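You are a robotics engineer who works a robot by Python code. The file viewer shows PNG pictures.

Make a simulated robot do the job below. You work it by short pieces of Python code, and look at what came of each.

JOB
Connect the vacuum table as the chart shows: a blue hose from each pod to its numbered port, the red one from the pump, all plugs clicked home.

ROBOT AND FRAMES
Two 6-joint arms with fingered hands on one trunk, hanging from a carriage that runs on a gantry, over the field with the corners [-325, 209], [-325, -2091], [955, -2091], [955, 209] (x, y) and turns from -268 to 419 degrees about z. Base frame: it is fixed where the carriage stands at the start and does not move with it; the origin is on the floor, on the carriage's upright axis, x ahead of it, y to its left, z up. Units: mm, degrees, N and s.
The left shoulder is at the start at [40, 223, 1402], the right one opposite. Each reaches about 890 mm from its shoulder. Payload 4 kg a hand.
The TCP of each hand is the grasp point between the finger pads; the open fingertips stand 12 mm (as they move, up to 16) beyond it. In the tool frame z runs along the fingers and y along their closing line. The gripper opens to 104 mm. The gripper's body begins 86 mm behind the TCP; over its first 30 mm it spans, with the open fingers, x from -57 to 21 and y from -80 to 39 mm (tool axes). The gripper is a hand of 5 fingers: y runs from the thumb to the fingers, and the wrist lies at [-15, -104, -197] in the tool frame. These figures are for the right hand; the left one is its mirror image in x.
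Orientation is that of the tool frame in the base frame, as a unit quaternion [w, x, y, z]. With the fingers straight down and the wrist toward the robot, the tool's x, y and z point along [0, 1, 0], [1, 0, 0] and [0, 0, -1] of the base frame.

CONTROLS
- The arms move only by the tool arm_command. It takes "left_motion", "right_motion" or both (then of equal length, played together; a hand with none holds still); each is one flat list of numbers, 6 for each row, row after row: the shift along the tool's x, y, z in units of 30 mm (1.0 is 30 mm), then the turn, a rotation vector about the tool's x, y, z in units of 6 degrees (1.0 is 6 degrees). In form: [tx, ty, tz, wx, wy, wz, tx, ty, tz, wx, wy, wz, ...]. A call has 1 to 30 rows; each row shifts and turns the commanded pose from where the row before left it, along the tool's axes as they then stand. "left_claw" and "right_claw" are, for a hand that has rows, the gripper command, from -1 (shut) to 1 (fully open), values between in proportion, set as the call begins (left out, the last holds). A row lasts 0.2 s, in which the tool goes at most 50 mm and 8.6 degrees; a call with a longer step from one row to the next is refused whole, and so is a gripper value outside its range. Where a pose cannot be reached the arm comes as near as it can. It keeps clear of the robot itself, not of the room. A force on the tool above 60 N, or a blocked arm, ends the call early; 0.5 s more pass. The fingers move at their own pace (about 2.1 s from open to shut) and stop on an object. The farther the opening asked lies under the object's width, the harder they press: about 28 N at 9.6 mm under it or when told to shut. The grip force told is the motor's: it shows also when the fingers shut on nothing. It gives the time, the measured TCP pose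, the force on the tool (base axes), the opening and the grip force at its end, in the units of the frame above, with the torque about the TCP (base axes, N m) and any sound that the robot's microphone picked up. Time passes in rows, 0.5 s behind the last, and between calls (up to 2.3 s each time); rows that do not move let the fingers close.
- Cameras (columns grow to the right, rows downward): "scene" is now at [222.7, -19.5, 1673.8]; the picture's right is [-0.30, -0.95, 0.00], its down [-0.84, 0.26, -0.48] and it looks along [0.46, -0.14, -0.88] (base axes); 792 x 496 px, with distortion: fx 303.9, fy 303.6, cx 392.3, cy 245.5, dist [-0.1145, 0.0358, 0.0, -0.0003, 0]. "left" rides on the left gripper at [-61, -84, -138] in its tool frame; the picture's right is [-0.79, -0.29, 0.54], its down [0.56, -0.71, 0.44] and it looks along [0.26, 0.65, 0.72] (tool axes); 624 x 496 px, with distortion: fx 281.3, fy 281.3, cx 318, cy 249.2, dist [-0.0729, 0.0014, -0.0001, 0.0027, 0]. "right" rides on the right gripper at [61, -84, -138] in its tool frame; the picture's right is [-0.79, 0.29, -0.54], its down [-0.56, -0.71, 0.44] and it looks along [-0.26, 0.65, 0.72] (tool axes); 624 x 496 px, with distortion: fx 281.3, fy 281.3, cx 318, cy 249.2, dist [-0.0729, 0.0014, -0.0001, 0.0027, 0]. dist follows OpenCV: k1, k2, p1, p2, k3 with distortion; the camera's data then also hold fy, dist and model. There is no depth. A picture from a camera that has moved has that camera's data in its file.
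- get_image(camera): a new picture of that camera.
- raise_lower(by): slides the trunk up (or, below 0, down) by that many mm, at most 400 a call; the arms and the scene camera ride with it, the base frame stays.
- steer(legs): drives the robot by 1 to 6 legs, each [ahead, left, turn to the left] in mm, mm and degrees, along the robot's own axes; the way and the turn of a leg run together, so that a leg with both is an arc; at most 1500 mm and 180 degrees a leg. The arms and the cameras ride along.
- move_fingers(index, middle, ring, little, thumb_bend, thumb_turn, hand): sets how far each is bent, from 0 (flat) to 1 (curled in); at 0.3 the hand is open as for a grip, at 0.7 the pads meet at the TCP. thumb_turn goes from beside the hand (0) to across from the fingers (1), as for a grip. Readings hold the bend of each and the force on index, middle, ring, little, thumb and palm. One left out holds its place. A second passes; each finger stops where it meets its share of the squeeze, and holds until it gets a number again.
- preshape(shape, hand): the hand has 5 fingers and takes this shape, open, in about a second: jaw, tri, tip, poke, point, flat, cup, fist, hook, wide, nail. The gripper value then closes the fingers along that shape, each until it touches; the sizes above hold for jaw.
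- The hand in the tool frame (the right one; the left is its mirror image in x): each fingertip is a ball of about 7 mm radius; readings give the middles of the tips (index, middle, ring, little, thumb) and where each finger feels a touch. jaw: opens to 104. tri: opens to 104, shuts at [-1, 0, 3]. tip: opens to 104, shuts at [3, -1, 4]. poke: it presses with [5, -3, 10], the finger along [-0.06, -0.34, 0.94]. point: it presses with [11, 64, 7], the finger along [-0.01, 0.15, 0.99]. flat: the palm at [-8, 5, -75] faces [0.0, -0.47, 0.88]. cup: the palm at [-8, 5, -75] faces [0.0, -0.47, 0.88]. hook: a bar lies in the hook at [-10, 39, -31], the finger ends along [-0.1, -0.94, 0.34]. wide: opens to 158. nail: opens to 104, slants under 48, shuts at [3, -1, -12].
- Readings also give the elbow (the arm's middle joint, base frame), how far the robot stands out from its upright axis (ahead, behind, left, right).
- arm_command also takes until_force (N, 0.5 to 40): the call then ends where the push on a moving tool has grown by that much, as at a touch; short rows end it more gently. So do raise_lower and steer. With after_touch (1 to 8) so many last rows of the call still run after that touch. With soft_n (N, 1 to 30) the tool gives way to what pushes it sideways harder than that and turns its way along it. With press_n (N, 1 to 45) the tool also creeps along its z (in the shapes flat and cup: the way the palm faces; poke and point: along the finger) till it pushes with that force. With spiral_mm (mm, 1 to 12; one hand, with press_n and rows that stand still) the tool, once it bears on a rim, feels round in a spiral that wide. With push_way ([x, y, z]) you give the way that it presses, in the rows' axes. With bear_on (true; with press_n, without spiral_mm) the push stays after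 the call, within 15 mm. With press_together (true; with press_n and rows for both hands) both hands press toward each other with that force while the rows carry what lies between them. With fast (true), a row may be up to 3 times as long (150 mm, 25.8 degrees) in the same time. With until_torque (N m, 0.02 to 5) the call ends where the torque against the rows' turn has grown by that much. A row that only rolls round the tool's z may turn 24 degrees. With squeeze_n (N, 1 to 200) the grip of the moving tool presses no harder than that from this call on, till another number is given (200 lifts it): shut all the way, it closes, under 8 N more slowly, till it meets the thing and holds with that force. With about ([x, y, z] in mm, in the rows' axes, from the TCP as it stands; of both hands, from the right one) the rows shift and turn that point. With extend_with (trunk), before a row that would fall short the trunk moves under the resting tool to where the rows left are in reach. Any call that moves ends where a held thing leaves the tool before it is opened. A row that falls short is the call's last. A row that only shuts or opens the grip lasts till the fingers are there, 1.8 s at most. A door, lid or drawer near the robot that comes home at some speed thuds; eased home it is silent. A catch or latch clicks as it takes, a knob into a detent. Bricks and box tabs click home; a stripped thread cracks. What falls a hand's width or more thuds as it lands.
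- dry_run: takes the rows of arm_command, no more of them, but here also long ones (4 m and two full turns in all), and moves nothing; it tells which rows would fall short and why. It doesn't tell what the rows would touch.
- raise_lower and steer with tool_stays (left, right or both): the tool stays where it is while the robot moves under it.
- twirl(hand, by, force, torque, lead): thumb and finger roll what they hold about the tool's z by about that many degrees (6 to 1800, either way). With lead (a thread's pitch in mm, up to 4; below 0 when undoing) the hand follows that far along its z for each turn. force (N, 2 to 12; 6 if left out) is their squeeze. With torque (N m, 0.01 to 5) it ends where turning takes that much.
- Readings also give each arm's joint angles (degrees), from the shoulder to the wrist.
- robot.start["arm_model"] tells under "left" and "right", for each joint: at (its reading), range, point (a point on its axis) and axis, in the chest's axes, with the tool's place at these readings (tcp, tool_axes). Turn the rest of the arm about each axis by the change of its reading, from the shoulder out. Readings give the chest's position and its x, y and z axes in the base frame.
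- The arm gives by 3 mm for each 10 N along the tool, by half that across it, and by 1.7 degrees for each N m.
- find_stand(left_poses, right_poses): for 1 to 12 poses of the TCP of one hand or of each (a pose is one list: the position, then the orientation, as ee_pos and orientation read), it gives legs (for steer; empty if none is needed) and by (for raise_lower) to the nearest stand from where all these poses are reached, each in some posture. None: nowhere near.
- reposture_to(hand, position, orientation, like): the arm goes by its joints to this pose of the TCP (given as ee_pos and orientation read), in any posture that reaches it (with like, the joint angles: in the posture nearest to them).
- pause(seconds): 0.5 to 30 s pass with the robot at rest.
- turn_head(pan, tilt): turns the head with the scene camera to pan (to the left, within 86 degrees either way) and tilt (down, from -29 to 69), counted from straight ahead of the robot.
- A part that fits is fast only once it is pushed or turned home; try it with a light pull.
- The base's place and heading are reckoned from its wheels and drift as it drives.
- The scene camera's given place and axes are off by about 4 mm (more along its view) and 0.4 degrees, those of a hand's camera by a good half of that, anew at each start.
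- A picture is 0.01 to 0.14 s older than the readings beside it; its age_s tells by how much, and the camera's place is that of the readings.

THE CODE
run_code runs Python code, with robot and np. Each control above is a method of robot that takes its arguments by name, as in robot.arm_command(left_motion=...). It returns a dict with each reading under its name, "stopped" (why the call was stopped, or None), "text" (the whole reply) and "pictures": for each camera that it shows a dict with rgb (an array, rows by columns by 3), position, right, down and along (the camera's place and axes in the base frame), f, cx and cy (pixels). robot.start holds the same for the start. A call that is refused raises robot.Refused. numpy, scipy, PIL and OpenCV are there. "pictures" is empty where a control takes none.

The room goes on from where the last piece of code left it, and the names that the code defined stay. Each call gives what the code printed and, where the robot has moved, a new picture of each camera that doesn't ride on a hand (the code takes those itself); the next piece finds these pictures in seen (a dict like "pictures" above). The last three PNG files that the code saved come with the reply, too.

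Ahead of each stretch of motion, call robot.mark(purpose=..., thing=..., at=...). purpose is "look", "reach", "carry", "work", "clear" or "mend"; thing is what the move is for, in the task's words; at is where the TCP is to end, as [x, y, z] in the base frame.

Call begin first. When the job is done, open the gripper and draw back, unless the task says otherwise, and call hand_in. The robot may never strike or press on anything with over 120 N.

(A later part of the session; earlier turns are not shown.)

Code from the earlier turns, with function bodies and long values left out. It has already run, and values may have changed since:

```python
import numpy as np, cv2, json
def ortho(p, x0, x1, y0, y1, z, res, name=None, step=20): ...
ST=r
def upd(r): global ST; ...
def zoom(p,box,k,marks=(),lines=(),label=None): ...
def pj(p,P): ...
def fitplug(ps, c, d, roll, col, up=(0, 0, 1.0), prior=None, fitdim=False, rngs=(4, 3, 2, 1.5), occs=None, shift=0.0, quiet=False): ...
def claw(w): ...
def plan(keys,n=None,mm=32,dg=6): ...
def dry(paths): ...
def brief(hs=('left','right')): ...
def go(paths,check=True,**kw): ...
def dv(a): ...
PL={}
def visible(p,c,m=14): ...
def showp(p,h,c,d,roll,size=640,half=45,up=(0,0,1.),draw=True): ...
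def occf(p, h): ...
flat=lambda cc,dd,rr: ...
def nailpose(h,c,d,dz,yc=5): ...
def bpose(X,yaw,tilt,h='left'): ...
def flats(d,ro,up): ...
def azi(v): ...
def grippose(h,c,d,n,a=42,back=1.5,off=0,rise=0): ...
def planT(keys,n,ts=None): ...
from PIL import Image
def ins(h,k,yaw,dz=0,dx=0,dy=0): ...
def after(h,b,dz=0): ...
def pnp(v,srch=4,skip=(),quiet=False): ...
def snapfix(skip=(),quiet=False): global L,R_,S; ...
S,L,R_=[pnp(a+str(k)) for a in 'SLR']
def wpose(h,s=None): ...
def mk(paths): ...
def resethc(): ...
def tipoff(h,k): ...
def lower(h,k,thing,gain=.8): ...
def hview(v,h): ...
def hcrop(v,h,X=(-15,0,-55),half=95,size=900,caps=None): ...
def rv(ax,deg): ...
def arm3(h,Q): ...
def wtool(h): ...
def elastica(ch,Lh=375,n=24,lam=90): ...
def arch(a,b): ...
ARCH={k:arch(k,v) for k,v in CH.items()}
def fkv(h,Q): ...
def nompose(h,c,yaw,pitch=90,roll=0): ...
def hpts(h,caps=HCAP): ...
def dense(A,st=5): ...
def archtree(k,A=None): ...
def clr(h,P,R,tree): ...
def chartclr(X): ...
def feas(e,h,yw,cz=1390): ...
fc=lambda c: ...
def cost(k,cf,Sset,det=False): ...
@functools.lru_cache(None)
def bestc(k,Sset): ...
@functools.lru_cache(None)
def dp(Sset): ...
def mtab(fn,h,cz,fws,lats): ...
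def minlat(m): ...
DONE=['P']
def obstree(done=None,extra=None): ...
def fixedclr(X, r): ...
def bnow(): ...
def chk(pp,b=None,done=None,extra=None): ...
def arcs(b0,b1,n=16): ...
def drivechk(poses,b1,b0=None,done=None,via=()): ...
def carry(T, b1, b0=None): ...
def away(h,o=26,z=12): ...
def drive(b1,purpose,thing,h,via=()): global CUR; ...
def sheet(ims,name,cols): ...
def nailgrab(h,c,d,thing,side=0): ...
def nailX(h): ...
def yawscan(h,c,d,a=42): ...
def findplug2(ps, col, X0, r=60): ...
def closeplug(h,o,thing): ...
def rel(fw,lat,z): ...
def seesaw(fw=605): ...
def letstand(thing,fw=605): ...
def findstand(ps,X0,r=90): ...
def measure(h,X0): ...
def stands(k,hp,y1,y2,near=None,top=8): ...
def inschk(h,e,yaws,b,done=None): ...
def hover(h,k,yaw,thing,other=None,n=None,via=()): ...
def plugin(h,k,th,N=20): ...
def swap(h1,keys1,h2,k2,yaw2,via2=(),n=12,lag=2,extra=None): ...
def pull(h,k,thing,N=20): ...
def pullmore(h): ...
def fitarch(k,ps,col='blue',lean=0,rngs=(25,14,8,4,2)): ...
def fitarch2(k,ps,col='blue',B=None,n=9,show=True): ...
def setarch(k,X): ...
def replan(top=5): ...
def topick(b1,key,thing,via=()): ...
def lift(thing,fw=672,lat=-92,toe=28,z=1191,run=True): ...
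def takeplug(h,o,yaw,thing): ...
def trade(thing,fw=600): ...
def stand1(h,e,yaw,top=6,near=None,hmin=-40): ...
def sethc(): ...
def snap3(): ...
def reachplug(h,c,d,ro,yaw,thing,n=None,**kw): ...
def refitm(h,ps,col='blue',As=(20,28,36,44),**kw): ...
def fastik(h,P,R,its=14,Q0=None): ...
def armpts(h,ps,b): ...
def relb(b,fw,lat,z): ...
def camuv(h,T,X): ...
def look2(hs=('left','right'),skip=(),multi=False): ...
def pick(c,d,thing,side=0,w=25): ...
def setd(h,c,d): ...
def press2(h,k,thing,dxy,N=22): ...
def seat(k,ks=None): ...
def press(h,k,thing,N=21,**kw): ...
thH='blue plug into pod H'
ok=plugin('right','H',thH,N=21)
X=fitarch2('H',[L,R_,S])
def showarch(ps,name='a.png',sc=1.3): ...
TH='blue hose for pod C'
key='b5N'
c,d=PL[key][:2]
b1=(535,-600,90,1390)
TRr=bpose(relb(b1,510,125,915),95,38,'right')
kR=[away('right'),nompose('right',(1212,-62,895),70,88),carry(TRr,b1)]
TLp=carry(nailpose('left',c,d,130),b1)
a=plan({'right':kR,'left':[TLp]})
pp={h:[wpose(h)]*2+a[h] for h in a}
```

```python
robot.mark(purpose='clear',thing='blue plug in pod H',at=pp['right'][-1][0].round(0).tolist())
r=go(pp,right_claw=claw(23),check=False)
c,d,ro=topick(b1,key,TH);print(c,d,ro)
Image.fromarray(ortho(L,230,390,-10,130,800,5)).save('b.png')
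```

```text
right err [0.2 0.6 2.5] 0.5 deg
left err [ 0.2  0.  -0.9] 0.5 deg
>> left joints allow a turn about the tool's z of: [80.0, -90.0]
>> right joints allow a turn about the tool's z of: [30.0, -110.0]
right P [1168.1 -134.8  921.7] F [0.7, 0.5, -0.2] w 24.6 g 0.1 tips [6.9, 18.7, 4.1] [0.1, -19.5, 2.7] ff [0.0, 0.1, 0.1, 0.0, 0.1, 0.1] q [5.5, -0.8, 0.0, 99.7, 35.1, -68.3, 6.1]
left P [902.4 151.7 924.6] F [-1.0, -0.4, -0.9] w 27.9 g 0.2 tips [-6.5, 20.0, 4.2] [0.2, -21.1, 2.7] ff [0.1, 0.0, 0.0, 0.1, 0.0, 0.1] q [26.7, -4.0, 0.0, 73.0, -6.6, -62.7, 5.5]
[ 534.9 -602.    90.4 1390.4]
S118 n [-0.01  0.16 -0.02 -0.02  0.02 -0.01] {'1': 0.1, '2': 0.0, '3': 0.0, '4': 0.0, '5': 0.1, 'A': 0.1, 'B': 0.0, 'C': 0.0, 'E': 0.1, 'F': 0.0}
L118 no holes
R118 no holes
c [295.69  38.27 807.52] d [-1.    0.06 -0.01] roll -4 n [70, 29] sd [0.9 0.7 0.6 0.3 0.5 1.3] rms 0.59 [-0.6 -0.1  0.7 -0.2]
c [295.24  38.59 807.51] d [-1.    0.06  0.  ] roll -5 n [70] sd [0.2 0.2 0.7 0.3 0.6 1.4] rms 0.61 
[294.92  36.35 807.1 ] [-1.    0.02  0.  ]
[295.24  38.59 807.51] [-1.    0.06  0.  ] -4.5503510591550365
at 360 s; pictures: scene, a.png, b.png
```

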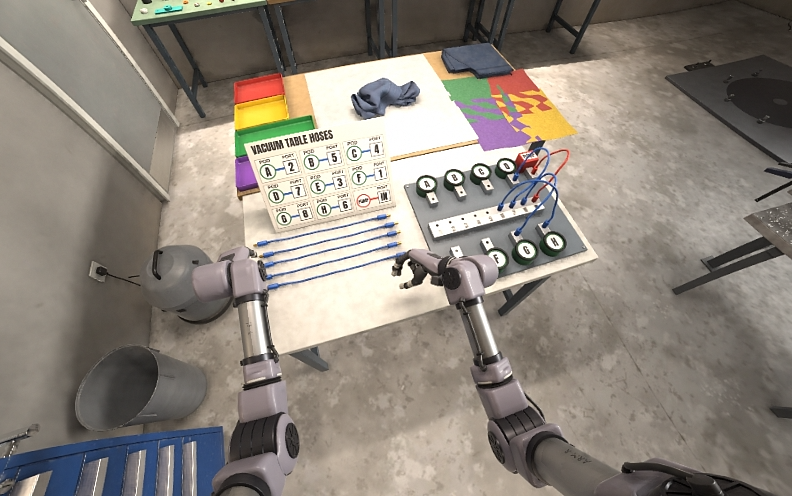

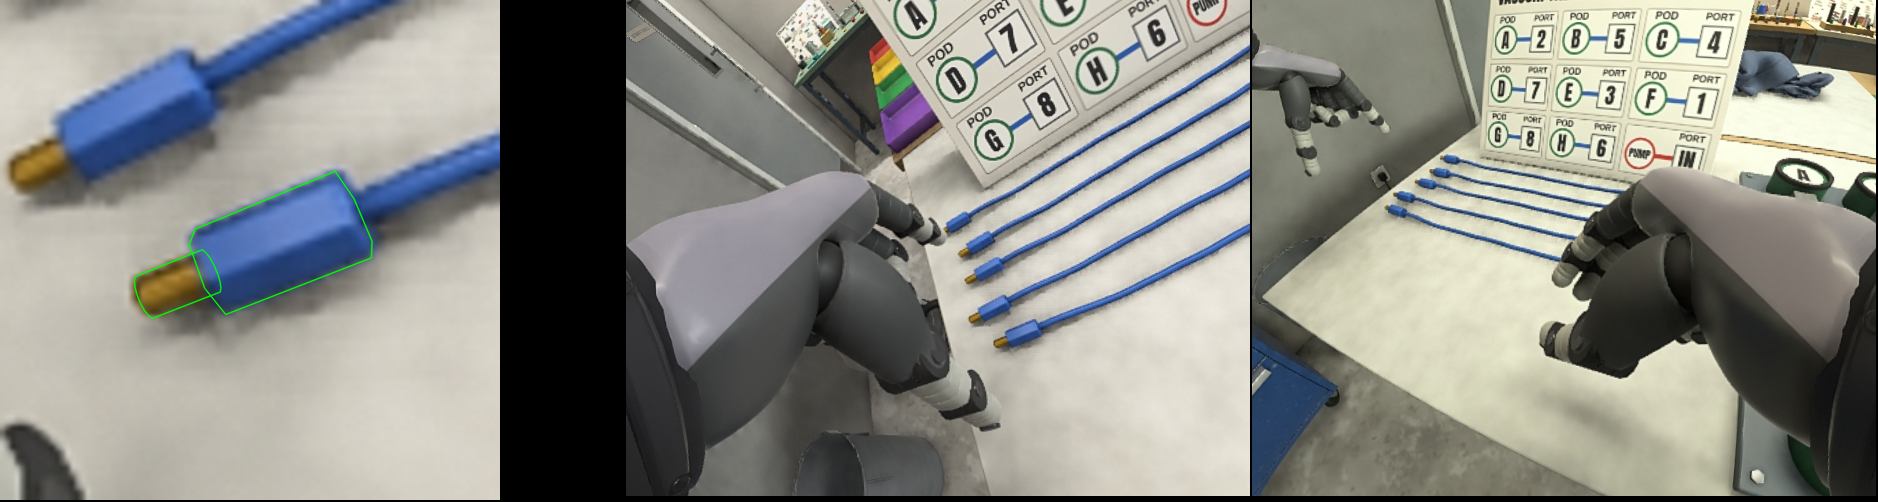

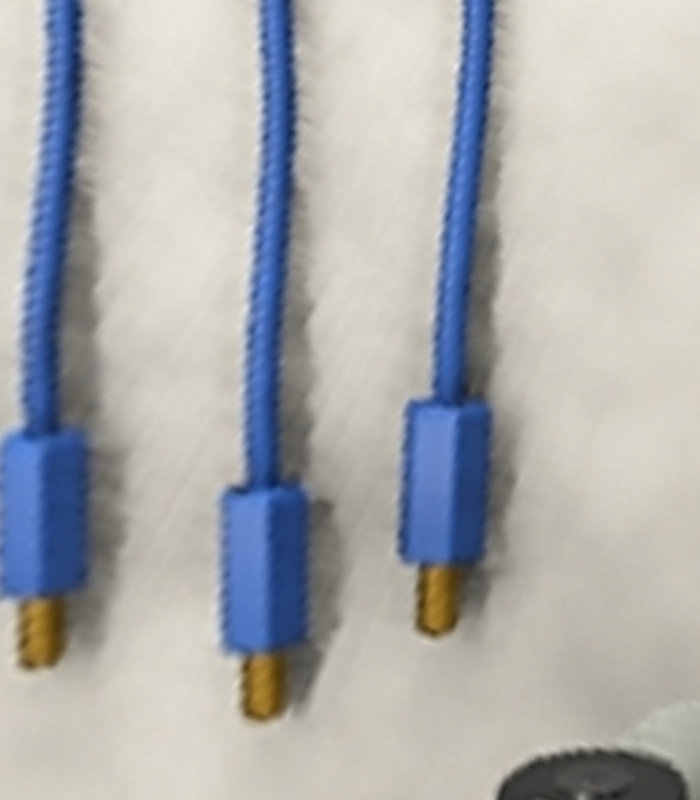

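```python
def pick1(c,d,thing,side=0,w=25):
    T=nailpose('left',c,d,22);T=(T[0]+dv(azi(d)-90)*side*.3,T[1])
    pp=plan({'left':[T]})
    if len(pp['left'])<7: pp=plan({'left':[T]},n=7)
    chk(pp);robot.mark(purpose='reach',thing=thing,at=nailpose('left',c,d,0)[0].round(0).tolist())
    if not go(pp,left_claw=claw(w)): return None
    snap3();c2,d2,ro=fitplug([L],c,d,0,'blue',prior=flat,rngs=(4,3,2,1.5),occs=[occf(L,'left')]);im=showp(L,'left',c2,d2,ro,size=560)
    sheet([im,zoom(L,(215,205,415,405),3),showp(R_,'left',c2,d2,ro,size=560,half=70,draw=False)],'a.png',3)
    P,R=wpose('left');print('tips rel plug',[(P+R@np.array(t)-c2).round(1) for t in np.array(ST['left_fingertips'])[[0,4]]])
    return c2,d2,ro
o=pick1(c,d,TH,side=-7,w=24)
```

```text
left marg [10, 10, 10, 11, 11, 11, 12] J4min 46 J6 -61 -40
   hoses [711, 708, 704, 701, 698, 696, 694] 
   fixed [204, 196, 186, 176, 166, 159, 156]
left err [-0.6 -1.3 -2.4] 0.3 deg
>> left joints allow a turn about the tool's z of: [40.0, -50.0]
left P [290.5  36.3 815.1] F [-0.2, -0.6, 0.5] w 25.8 g 0.1 tips [-7.3, 18.1, -12.1] [0.5, -20.4, -13.0] ff [0.0, 0.0, 0.0, 0.0, 0.0, 0.0] q [30.2, -3.6, 0.0, 46.9, -6.6, -40.2, 5.5]
c [296.04  38.26 808.94] d [-1.    0.06 -0.  ] roll 1 n [50] sd [0.3 0.4 0.6 0.6 0.6 2.4] rms 0.84 
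tips rel plug [array([ 2.2, 16.6, 20.1]), array([ -4.5, -22.1,  21. ])]
at 362 s; pictures: scene, a.png
```

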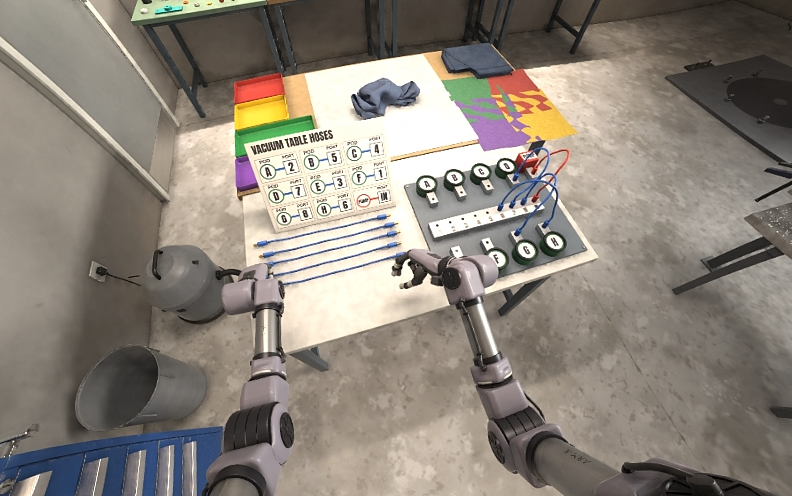

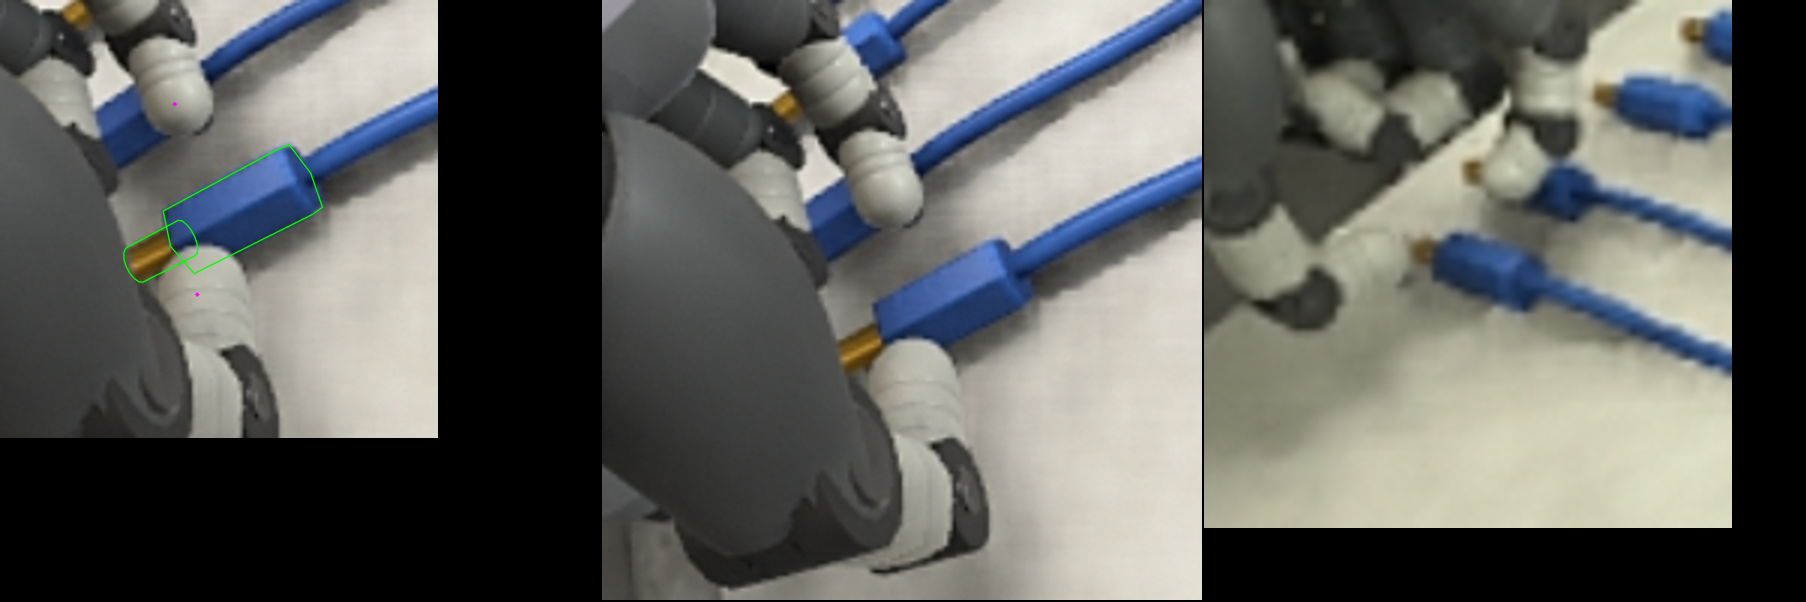

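```python
c2,d2,ro2=o
ok=nailgrab('left',c2,d2,TH,-6);snap3();print(ok,ST['left_fingertips'],ST['left_finger forces'])
sheet([zoom(L,(215,205,415,405),3),showp(R_,'left',c2,d2,ro2,size=560,half=55,draw=False)],'a.png',2)
```

```text
left err [1.1 1.  1.2] 0.2 deg
>> left joints allow a turn about the tool's z of: [40.0, -50.0]
left P [292.8  34.4 800.7] F [0.3, 0.0, 1.0] w 25.0 g 0.0 tips [-8.0, 18.9, -11.7] [-1.2, -20.1, -12.5] ff [0.5, 0.0, 0.1, 0.0, 0.0, 0.1] q [31.0, -3.5, 0.0, 42.1, -7.1, -36.2, 6.2]
left P [293.1  36.8 800. ] F [0.0, 0.1, 3.0] w 23.2 g 0.1 tips [-8.4, 17.6, -10.9] [-1.2, -20.1, -12.5] ff [1.1, 0.0, 0.0, 0.0, 0.1, 0.1] q [31.2, -3.5, 0.0, 41.5, -7.1, -35.7, 6.3]
[[-2.3, 34.4, -12.9], None, None, None, None]
too high
False [[-8.4, 17.6, -10.9], [10.5, -3.8, -46.7], [26.6, -7.5, -55.4], [42.7, -9.3, -61.6], [-1.2, -20.1, -12.5]] [1.1, 0.0, 0.0, 0.0, 0.1, 0.1]
at 364 s; pictures: scene, a.png
```

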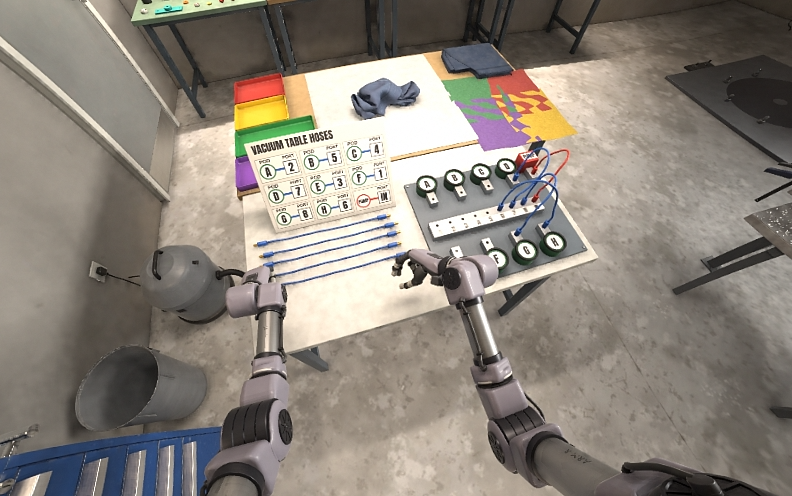

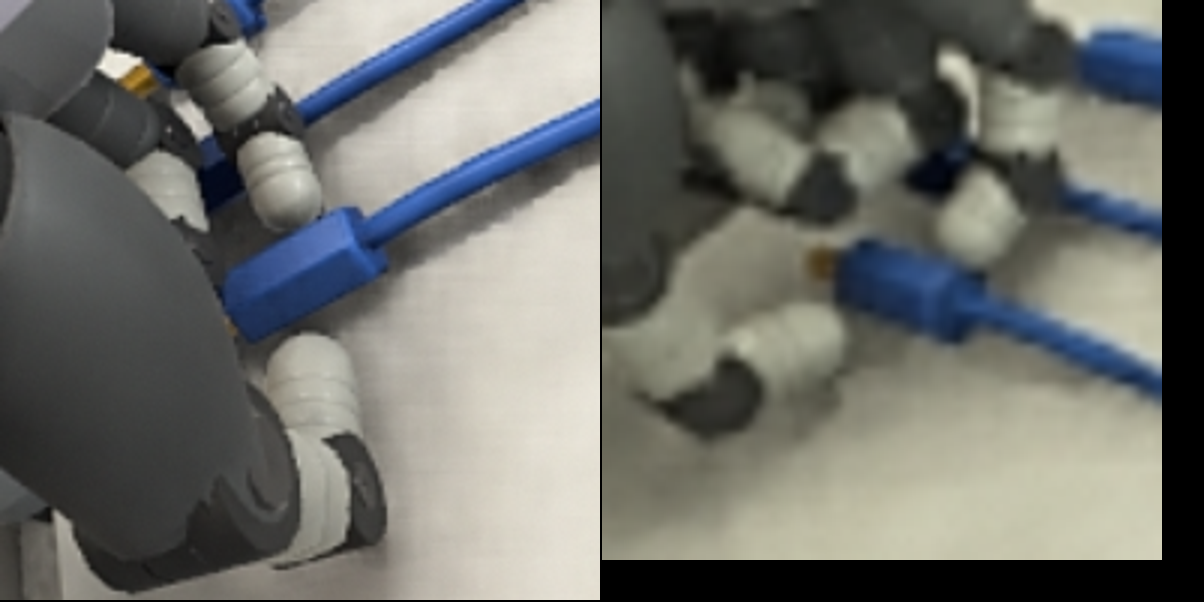

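```python
P,R=wpose('left');sh=R.T@np.array([1.5,-5,0.])/30/2
robot.mark(purpose='reach',thing=TH,at=(P+[1.5,-5,-4]).round(0).tolist())
r=upd(robot.arm_command(left_motion=[float(x) for x in list(np.r_[sh,0,0,0])*2+[0.]*12],press_n=3));brief(['left']);print(ST.get('left_touch'))
snap3();sheet([zoom(L,(215,205,415,405),3),showp(R_,'left',c2,d2,ro2,size=560,half=55,draw=False)],'a.png',2)
```

```text
left P [294.4  29.2 796.5] F [-0.5, -0.3, -0.1] w 24.2 g 0.1 tips [-7.9, 18.3, -12.4] [-1.2, -20.1, -12.5] ff [0.1, 0.0, 0.0, 0.0, 0.0, 0.0] q [29.9, -3.7, 0.0, 43.3, -7.4, -36.4, 6.4]
None
at 365 s; pictures: scene, a.png
```

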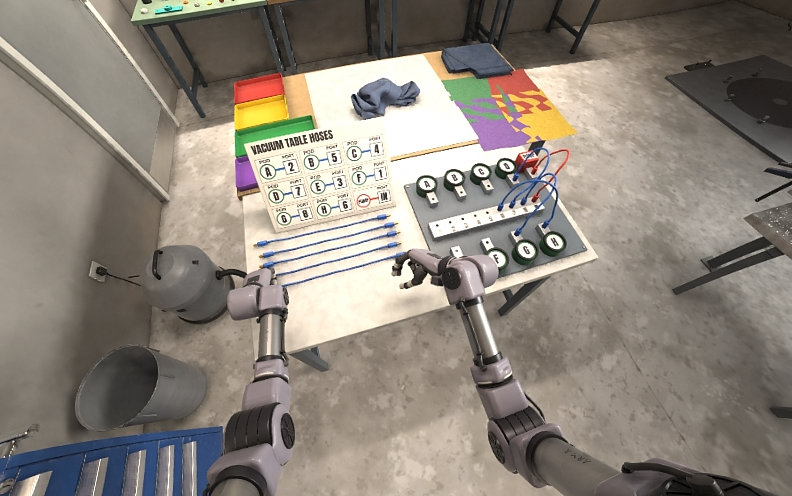

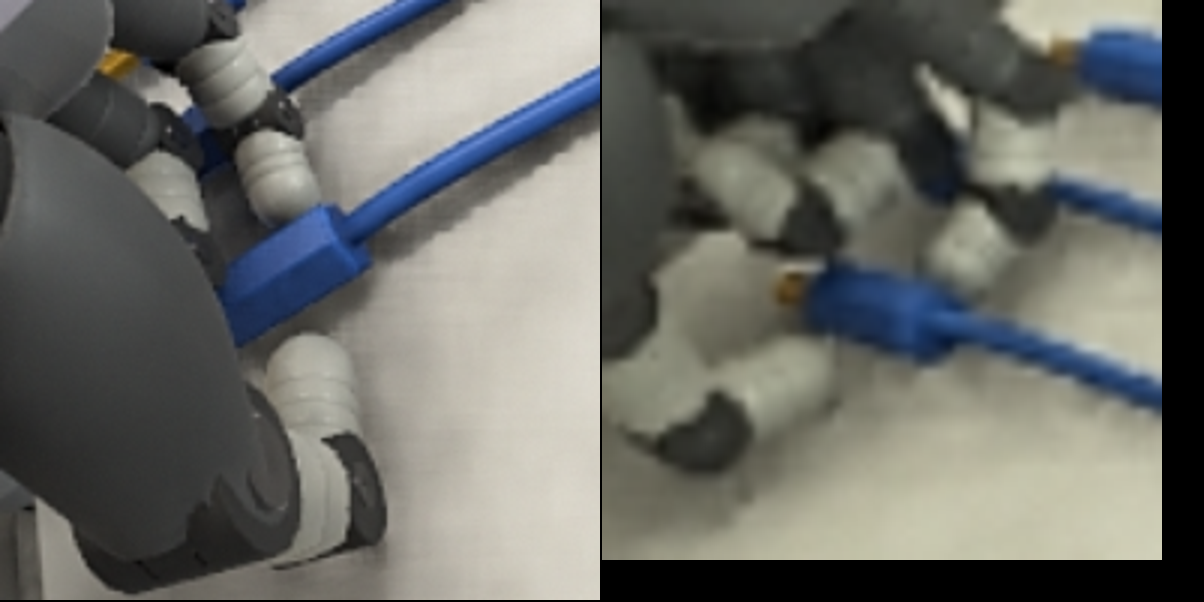

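```python
c3,d3,ro3=fitplug([L],c2+[0,-6,-1],d2,ro2,'blue',prior=flat,rngs=(5,4,3,2,1.5),occs=[occf(L,'left')])
P,R=wpose('left');print('tips rel plug',[(P+R@np.array(t)-c3).round(1) for t in np.array(ST['left_fingertips'])[[0,4]]],nailpose('left',c3,d3,0)[0]-P)
sheet([showp(L,'left',c3,d3,ro3,size=560),showp(R_,'left',c3,d3,ro3,size=560,half=55)],'a.png',2)
```

```text
c [297.9   32.46 807.32] d [-1.   -0.03 -0.  ] roll 4 n [30] sd [0.3 0.5 0.7 0.9 0.6 1.4] rms 0.55 
tips rel plug [array([ 5.2, 15.8,  1.3]), array([ -0.4, -22.8,   1.3])] [-1.94  3.44 -0.68]
at 365 s; pictures: a.png
```

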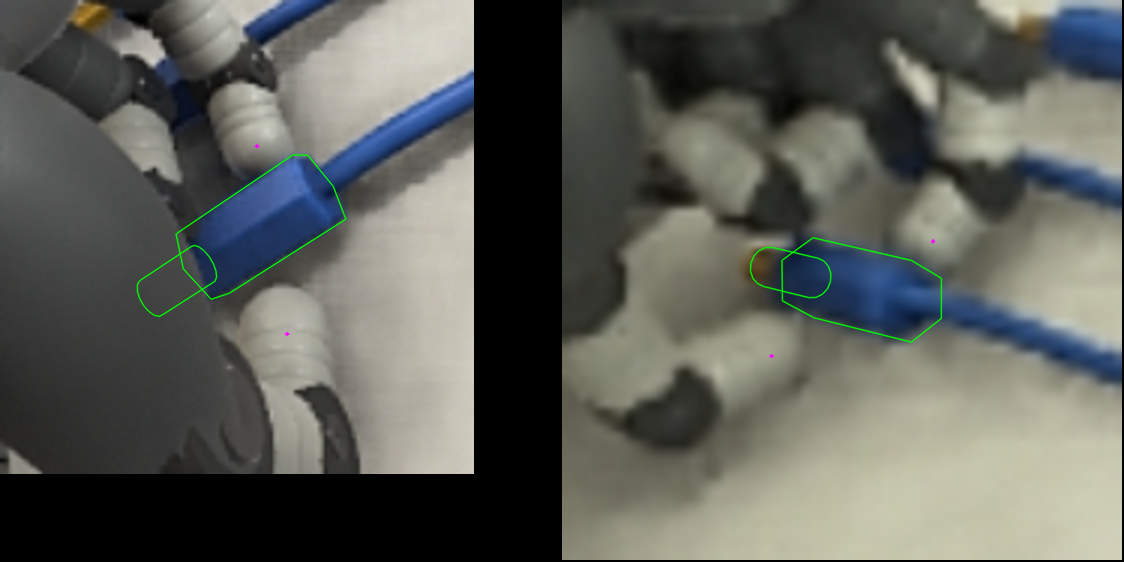

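```python
P,R=wpose('left');sh=R.T@np.array([-2.5,0,0.])/30
robot.mark(purpose='reach',thing=TH,at=(P+[-2.5,0,-1]).round(0).tolist())
r=upd(robot.arm_command(left_motion=[float(x) for x in list(np.r_[sh,0,0,0])+[0.]*18],left_claw=-1,squeeze_n=7,press_n=3));brief(['left']);print(ST.get('left_touch'))
snap3();sheet([zoom(L,(215,205,415,405),3),showp(R_,'left',c3,d3,ro3,size=560,half=55,draw=False)],'a.png',2)
lift(TH,fw=675,run=False)
```

```text
left P [293.   29.8 796. ] F [1.0, -0.4, 2.9] w 13.3 g 7.1 tips [-6.9, 10.7, -11.5] [-0.5, -15.5, -14.1] ff [6.0, 0.1, 0.0, 0.0, 5.7, 0.1] q [30.2, -3.4, 0.0, 42.6, -7.1, -35.9, 6.3]
[[-7.1, 6.6, -10.6], None, None, None, [-2.0, -9.9, -11.1]]
left marg [12, 11, 11, 10, 10, 9, 9, 8, 8, 8, 8, 8, 7, 7, 7, 7, 6, 6, 6, 5, 5, 5, 5, 4, 4, 4] J4min 45 J6 -92 -38
   hoses [693, 694, 694, 694, 693, 691, 689, 689, 689, 689, 688, 688, 688, 688, 687, 682, 676, 671, 667, 663, 660, 657, 654, 652, 650, 649] 
   fixed [160, 162, 164, 167, 171, 175, 180, 185, 191, 197, 203, 210, 216, 223, 230, 237, 244, 250, 257, 263, 268, 274, 278, 282, 286, 289]
right marg [10, 10, 10, 10, 10, 10, 10, 10, 10, 10, 10, 10, 10, 10, 10, 10, 10, 9, 9, 8, 8, 8, 8, 8, 9, 9] J4min 64 J6 -68 -61
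   hoses [303, 303, 303, 303, 303, 303, 303, 303, 303, 303, 303, 303, 303, 303, 303, 303, 301, 298, 295, 291, 289, 287, 287, 286, 287, 287] 
   fixed [123, 123, 123, 123, 123, 123, 123, 123, 123, 123, 123, 123, 123, 123, 123, 123, 125, 129, 133, 137, 138, 137, 136, 135, 132, 128]
   hands [262, 263, 263, 263, 263, 262, 263, 266, 271, 275, 271, 267, 263, 260, 256, 252, 248, 245, 243, 243, 238, 231, 225, 219, 215, 213]
at 366 s; pictures: scene, a.png
```

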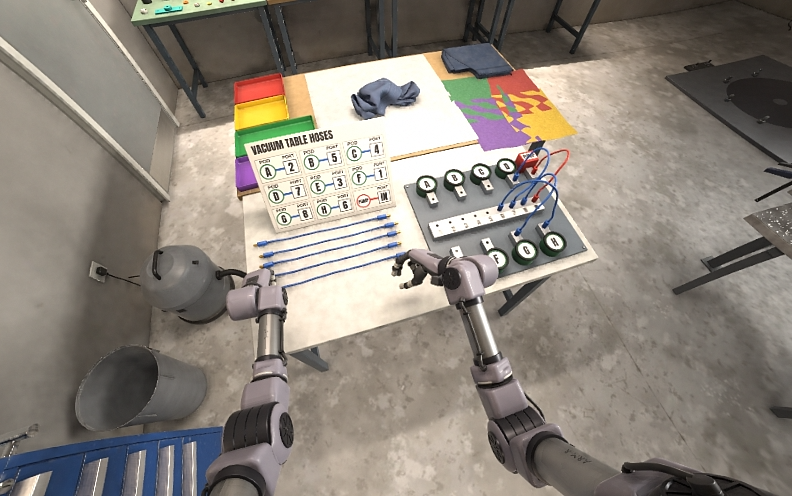

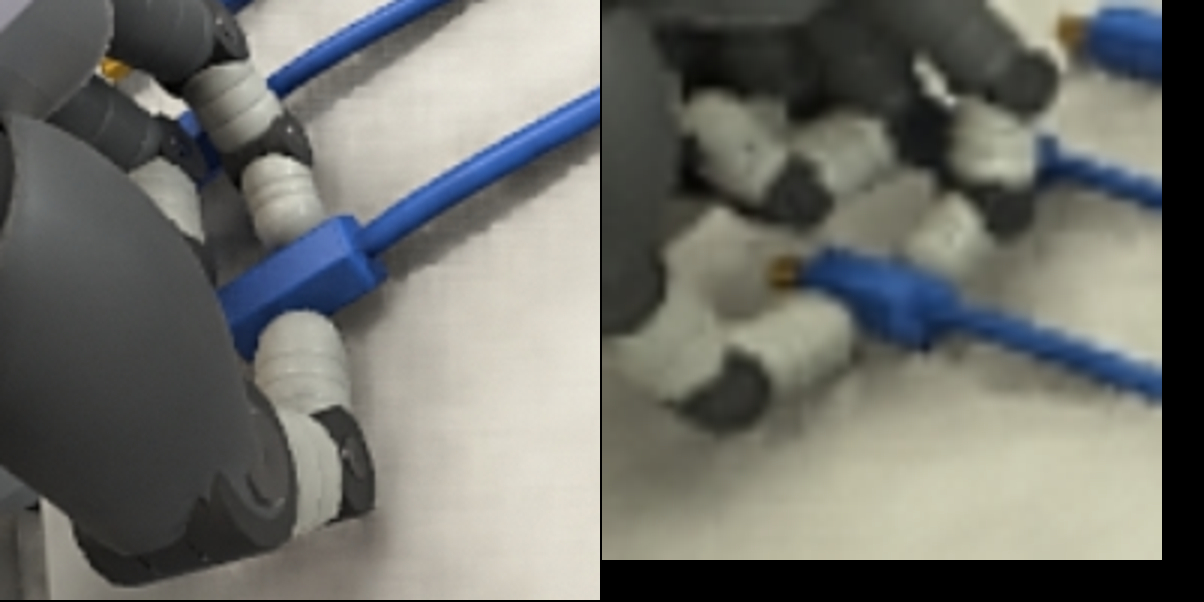

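```python
o=lift(TH,fw=672)
```

```text
left marg [12, 11, 11, 10, 10, 9, 9, 8, 8, 8, 8, 8, 7, 7, 7, 6, 6, 6, 5, 5, 5, 5, 4, 4, 4, 3] J4min 45 J6 -93 -38
   hoses [693, 694, 694, 694, 693, 691, 689, 689, 689, 689, 689, 688, 688, 688, 687, 681, 676, 671, 667, 663, 659, 657, 654, 652, 650, 649] 
   fixed [160, 162, 164, 167, 171, 175, 180, 186, 191, 197, 204, 211, 218, 225, 232, 239, 246, 253, 259, 265, 271, 276, 281, 285, 288, 291]
right marg [10, 10, 10, 10, 10, 10, 10, 10, 10, 10, 10, 10, 10, 10, 10, 10, 10, 9, 9, 8, 8, 8, 8, 8, 9, 9] J4min 65 J6 -68 -61
   hoses [303, 303, 303, 303, 303, 303, 303, 303, 303, 303, 303, 303, 303, 303, 303, 303, 302, 299, 295, 292, 289, 288, 287, 287, 287, 288] 
   fixed [123, 123, 123, 123, 123, 123, 123, 123, 123, 123, 123, 123, 123, 123, 123, 123, 125, 129, 133, 136, 137, 137, 136, 135, 132, 128]
   hands [262, 263, 263, 263, 263, 262, 263, 266, 271, 276, 271, 267, 263, 260, 256, 252, 248, 244, 242, 241, 236, 229, 222, 217, 213, 210]
left err [-1.1  1.  -2.8] 0.3 deg
right err [ 0.4 -0.3 -0.2] 0.4 deg
>> left joints allow a turn about the tool's z of: [70.0, -10.0]
>> right joints allow a turn about the tool's z of: [100.0, -30.0]
left P [ 432.5   74.1 1175.6] F [0.2, -0.3, 0.1] w 9.0 g 11.3 tips [-7.2, 9.7, -12.1] [0.0, -14.1, -12.9] ff [9.8, 0.0, 0.1, 0.1, 9.5, 0.0] q [51.5, -18.8, 0.0, 76.8, -5.5, -92.7, -20.7]
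right P [599.4 -13.4 876. ] F [0.5, -0.2, -0.2] w 33.9 g 0.1 tips [8.1, 24.0, 4.4] [-0.1, -25.3, 3.1] ff [0.1, 0.0, 0.0, 0.1, 0.1, 0.1] q [24.7, -4.1, 0.0, 65.2, 42.3, -61.5, -10.8]
[[-5.9, 4.8, -6.4], None, None, None, [-1.9, -9.2, -9.6]]
[551.9   -9.14 832.  ] 0.8286210737251101
  roll0 0 -> -22 [552.4  -9.  829.3] [ 0.06  0.01 -1.  ] 64.9
  roll0 20 -> 38 [552.4  -9.  829.2] [ 0.06  0.01 -1.  ] 62.6
  roll0 40 -> 38 [552.4  -9.  829.2] [ 0.06  0.01 -1.  ] 62.6
tip [554.04  -8.82 801.5 ] lean 3.410472528744831
flats [22, -38, -98, -158, 142, 82]
[(90, -1, 61, 818), (96, 1, 58, 818), (102, 3, 53, 818), (108, 6, 47, 818), (114, 9, 38, 818)]
at 373 s; pictures: scene, b.png, a.png
```

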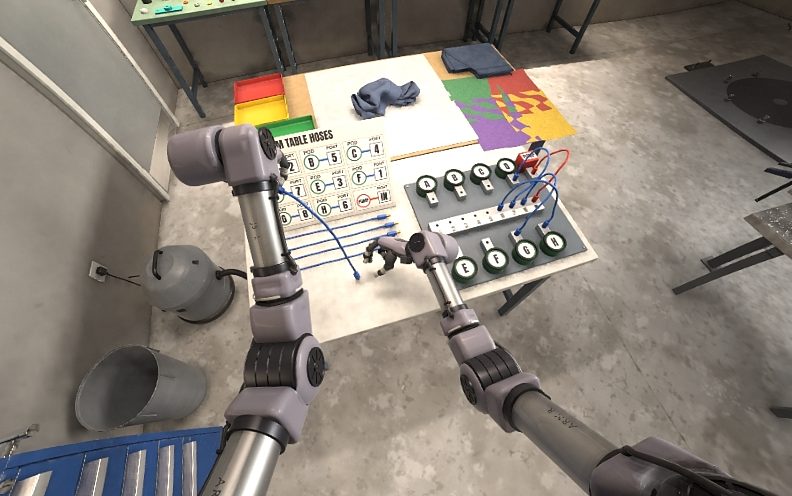

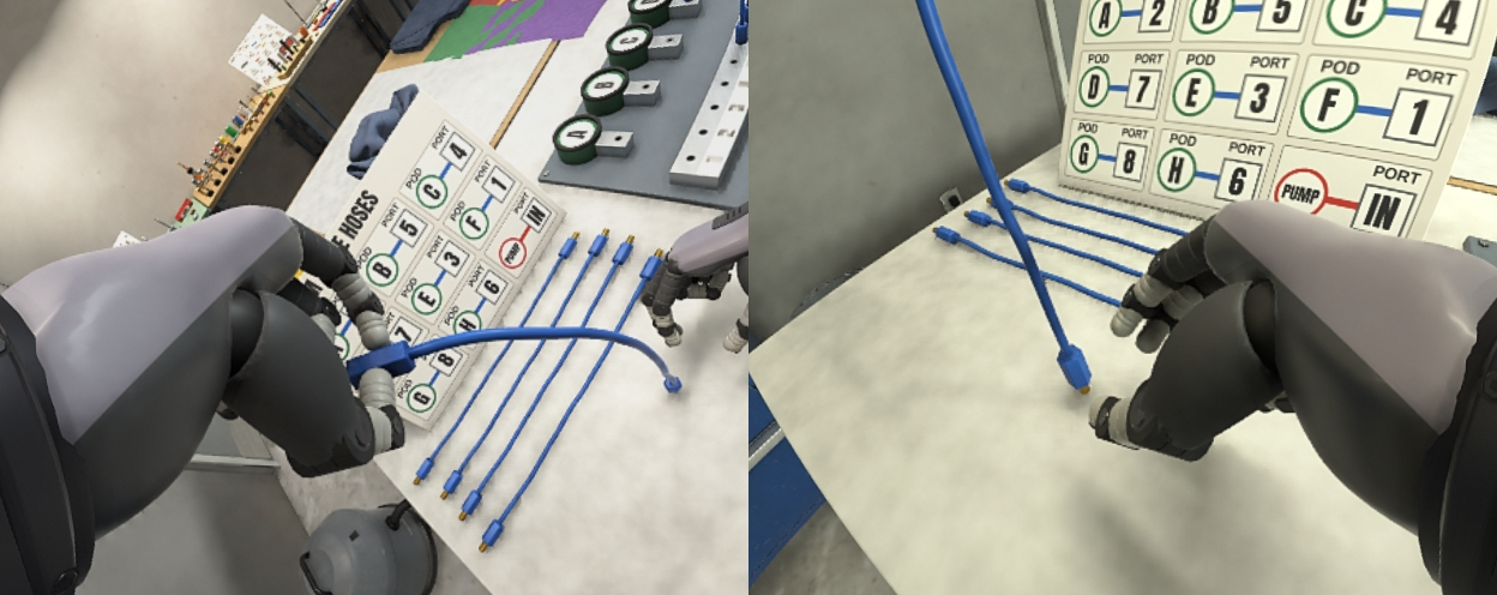

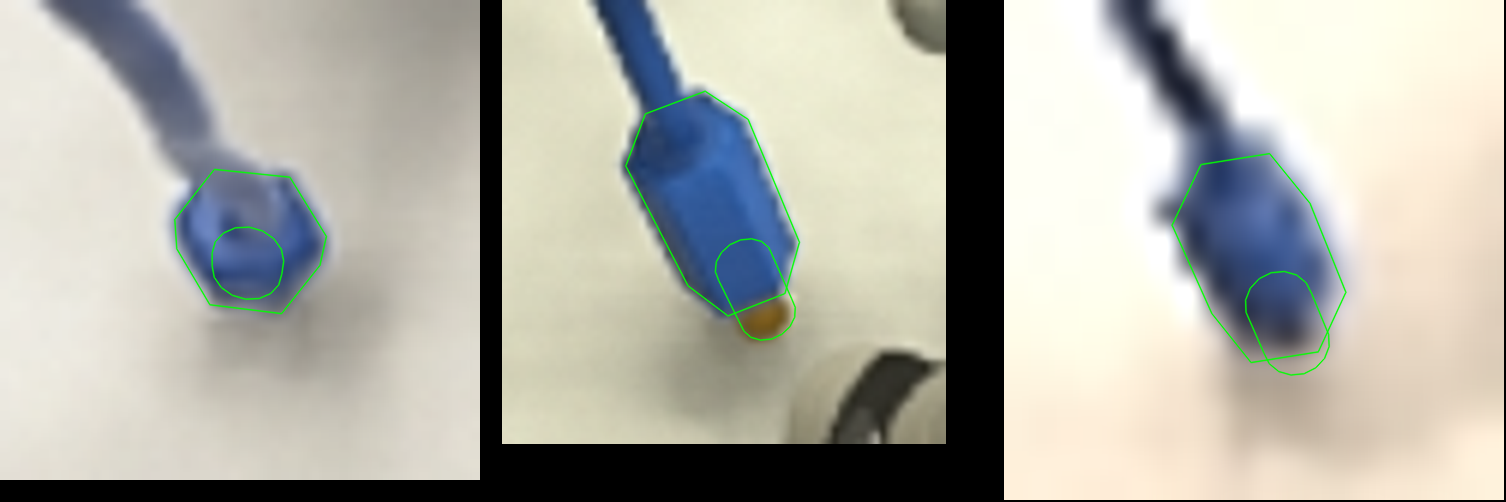

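```python
takeplug('right',o,98,TH)
```

```text
right marg [8, 8, 6, 5, 4, 3, 2] J4min 57 J6 -60 -48
   hoses [289, 295, 305, 319, 328, 336, 342] 
   fixed [124, 122, 122, 127, 130, 134, 138]
right err [ 0.6  0.8 -1.3] 0.5 deg
>> right joints allow a turn about the tool's z of: [10.0, -30.0]
right P [553.8  -7.  834.7] F [0.1, 0.2, 0.8] w 32.6 g 0.0 tips [8.0, 23.4, 4.2] [-0.2, -23.6, 2.6] ff [0.1, 0.1, 0.0, 0.1, 0.0, 0.0] q [25.2, -11.1, 0.0, 56.5, 31.2, -47.9, -7.7]
c [552.08  -9.11 829.29] d [ 0.05  0.01 -1.  ] roll -21 n [27] sd [0.6 0.8 1.3 1.5 1.2 1.5] rms 0.28 
in tool [-1.8 -1.5  6.2] [-0.64 -0.    0.77] [[8.0, 23.4, 4.2], [-9.8, 23.0, 4.0], [-26.6, -6.5, -54.9], [-41.8, -10.6, -62.1], [-0.2, -23.6, 2.6]]
right err [-1.2  0.2  0.7] 0.0 deg
>> right joints allow a turn about the tool's z of: [0.0, -30.0]
right P [551.8  -8.1 836.5] F [0.4, -0.1, 0.1] w 7.5 g 21.2 tips [5.8, 6.9, 4.0] [-0.4, -13.7, 1.9] ff [8.3, 9.5, 0.0, 0.0, 17.1, 0.0] q [24.9, -11.3, 0.0, 57.0, 30.8, -48.2, -7.4]
[[5.8, 6.9, 4.0], [-10.5, 8.9, 2.8], [-26.1, -6.7, -58.5], [-41.8, -10.0, -65.2], [-0.4, -13.7, 1.9]] [[4.9, 4.0, 1.2], [-9.4, 5.0, 4.4], None, None, [-0.3, -9.4, 2.2]]
right in hand [-5.1 -2.   6.6] [-0.64  0.    0.77] [-0.75  0.23 -0.62]
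c [554.05  -7.8  830.66] d [-0.09  0.04 -0.99] roll 5 n [2, 13] sd [0.5 0.5 1.3 1.2 1.4 5.7] rms 0.68 [-0.1 -0.   0.2 -0.3]
right in hand [-6.  -1.   4.2] [-0.53  0.06  0.85] [-0.83  0.16 -0.53]
at 376 s; pictures: scene, a.png, b.png
```

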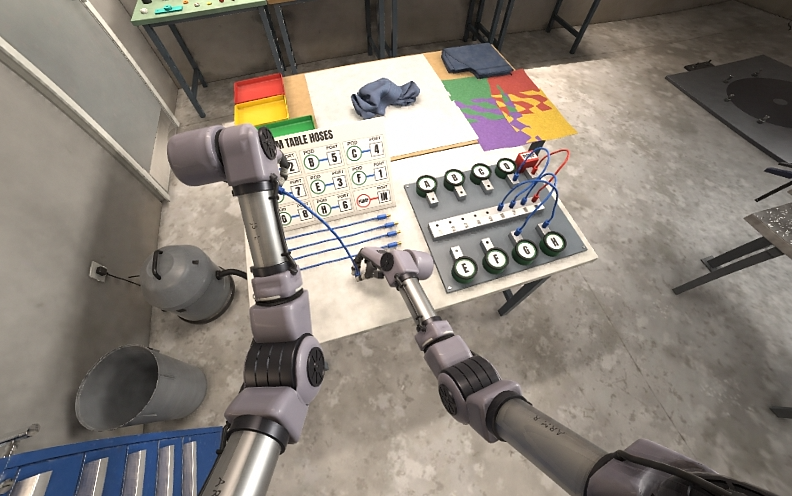

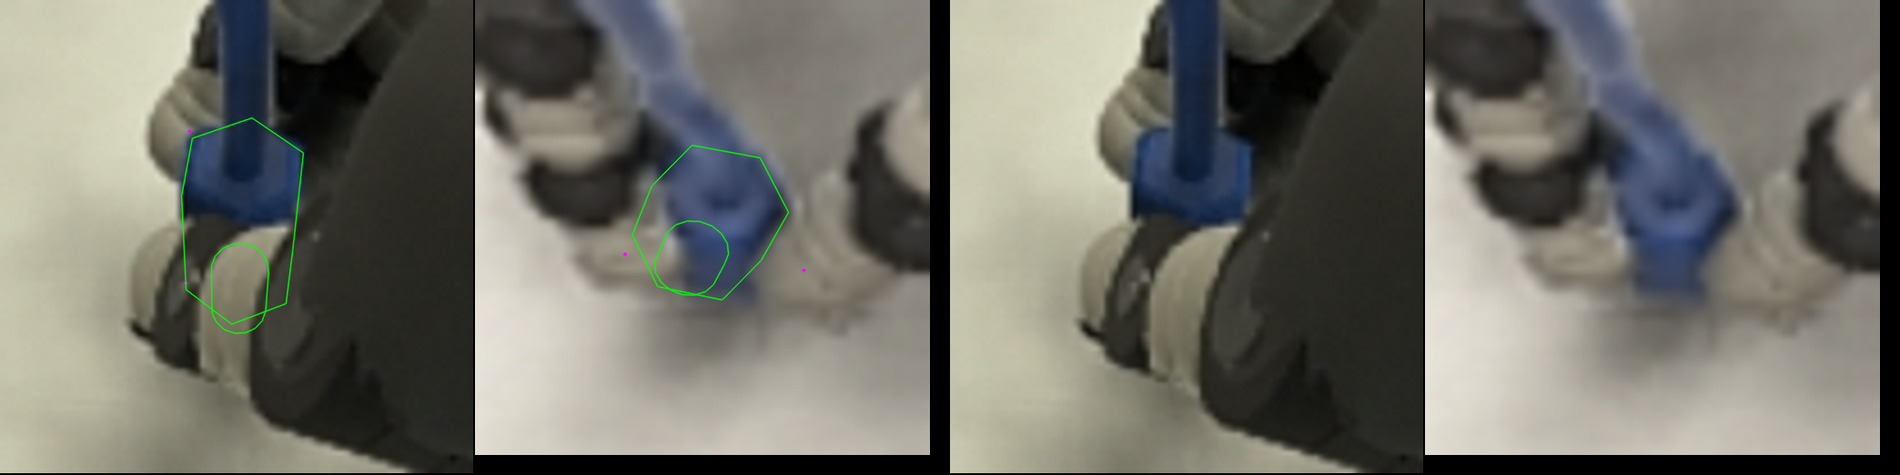

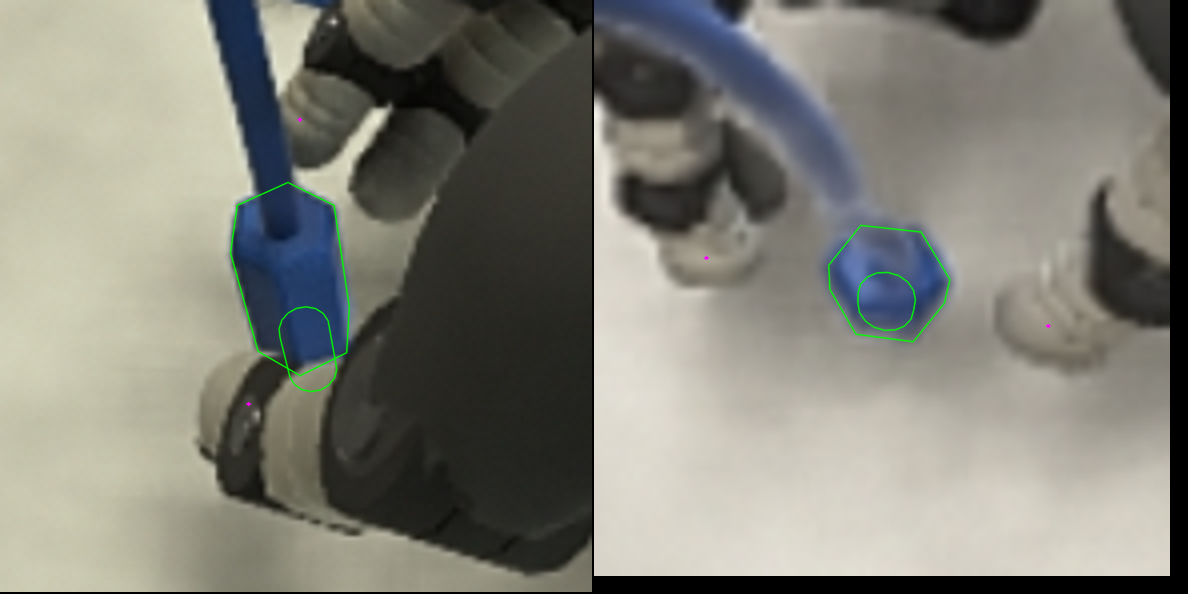

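```python
setd('right',(-4.5,0,6.),(-.55,-.09,.83))
o=trade(TH,fw=606)
```

```text
left marg [4, 4, 5, 5, 6, 6, 6, 6, 6, 5, 5, 5, 6, 5, 5, 4, 4, 3, 3, 3, 2, 2] J4min 54 J6 -94 -46
   hoses [651, 657, 664, 670, 676, 681, 683, 684, 683, 682, 681, 680, 672, 658, 641, 626, 612, 596, 581, 567, 555, 545] 
   fixed [291, 292, 293, 293, 293, 291, 289, 284, 275, 264, 253, 242, 232, 222, 213, 206, 200, 195, 192, 190, 188, 187]
right marg [2, 1, 1, 1, 1, 1, 1, 1, 2, 3, 4, 3, 3, 3, 2, 2, 1, 1, 1, 1, 1, 0] J4min 59 J6 -88 -49
   hoses [342, 341, 340, 339, 339, 340, 342, 345, 347, 348, 344, 346, 354, 364, 376, 387, 397, 406, 415, 423, 429, 434] 
   fixed [143, 147, 152, 160, 169, 175, 183, 188, 190, 192, 196, 209, 225, 243, 261, 272, 277, 281, 284, 287, 289, 291]
   hands [165, 168, 172, 178, 185, 191, 194, 196, 201, 207, 209, 207, 211, 207, 200, 193, 188, 181, 174, 167, 161, 156]
left err [ 3.1 -0.6  2.9] 0.4 deg
right err [3.2 0.4 0.5] 0.6 deg
>> left joints allow a turn about the tool's z of: [30.0, -10.0]
>> right joints allow a turn about the tool's z of: [0.0, -90.0]
left P [502.6  -5.2 828.8] F [-0.1, -0.4, 0.8] w 8.5 g 11.0 tips [-6.6, 9.1, -11.7] [-0.6, -14.7, -13.2] ff [10.4, 0.1, 0.0, 0.0, 10.3, 0.1] q [26.1, -11.6, 0.0, 54.3, 27.5, -46.8, -9.3]
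right P [ 644.4   47.8 1130.2] F [-0.6, -1.0, -1.0] w 5.7 g 28.0 tips [6.1, 4.8, 3.1] [0.7, -12.2, 2.0] ff [13.2, 17.7, 0.1, 0.0, 24.1, 0.0] q [40.0, -18.1, 0.0, 88.2, -5.3, -88.7, -18.7]
left err [-0.4 -0.1 -1.7] 0.2 deg
>> left joints allow a turn about the tool's z of: [30.0, -30.0]
left P [476.5  -7.5 858.5] F [-0.5, -0.1, -0.5] w 40.5 g 0.0 tips [-7.9, 26.6, -11.4] [-0.2, -28.9, -12.8] ff [0.0, 0.0, 0.0, 0.1, 0.0, 0.0] q [25.7, -6.7, 0.0, 60.9, 37.9, -56.3, -11.0]
[526.75  13.66 832.  ] 0.8104494058207955
  roll0 0 -> 10 [526.1  14.  827.8] [-0.02  0.01 -1.  ] 68.0
  roll0 20 -> 10 [526.1  14.  827.8] [-0.02  0.01 -1.  ] 68.0
  roll0 40 -> 10 [526.3  14.1 827.5] [-0.03  0.01 -1.  ] 67.4
tip [525.45  14.37 799.97] lean 1.6028759275343523
flats [-10, -70, -130, 170, 110, 50]
[(78, 7, 38, 816), (84, 3, 45, 817), (90, 0, 50, 817), (96, -2, 53, 817)]
at 386 s; pictures: scene, b.png, a.png
```

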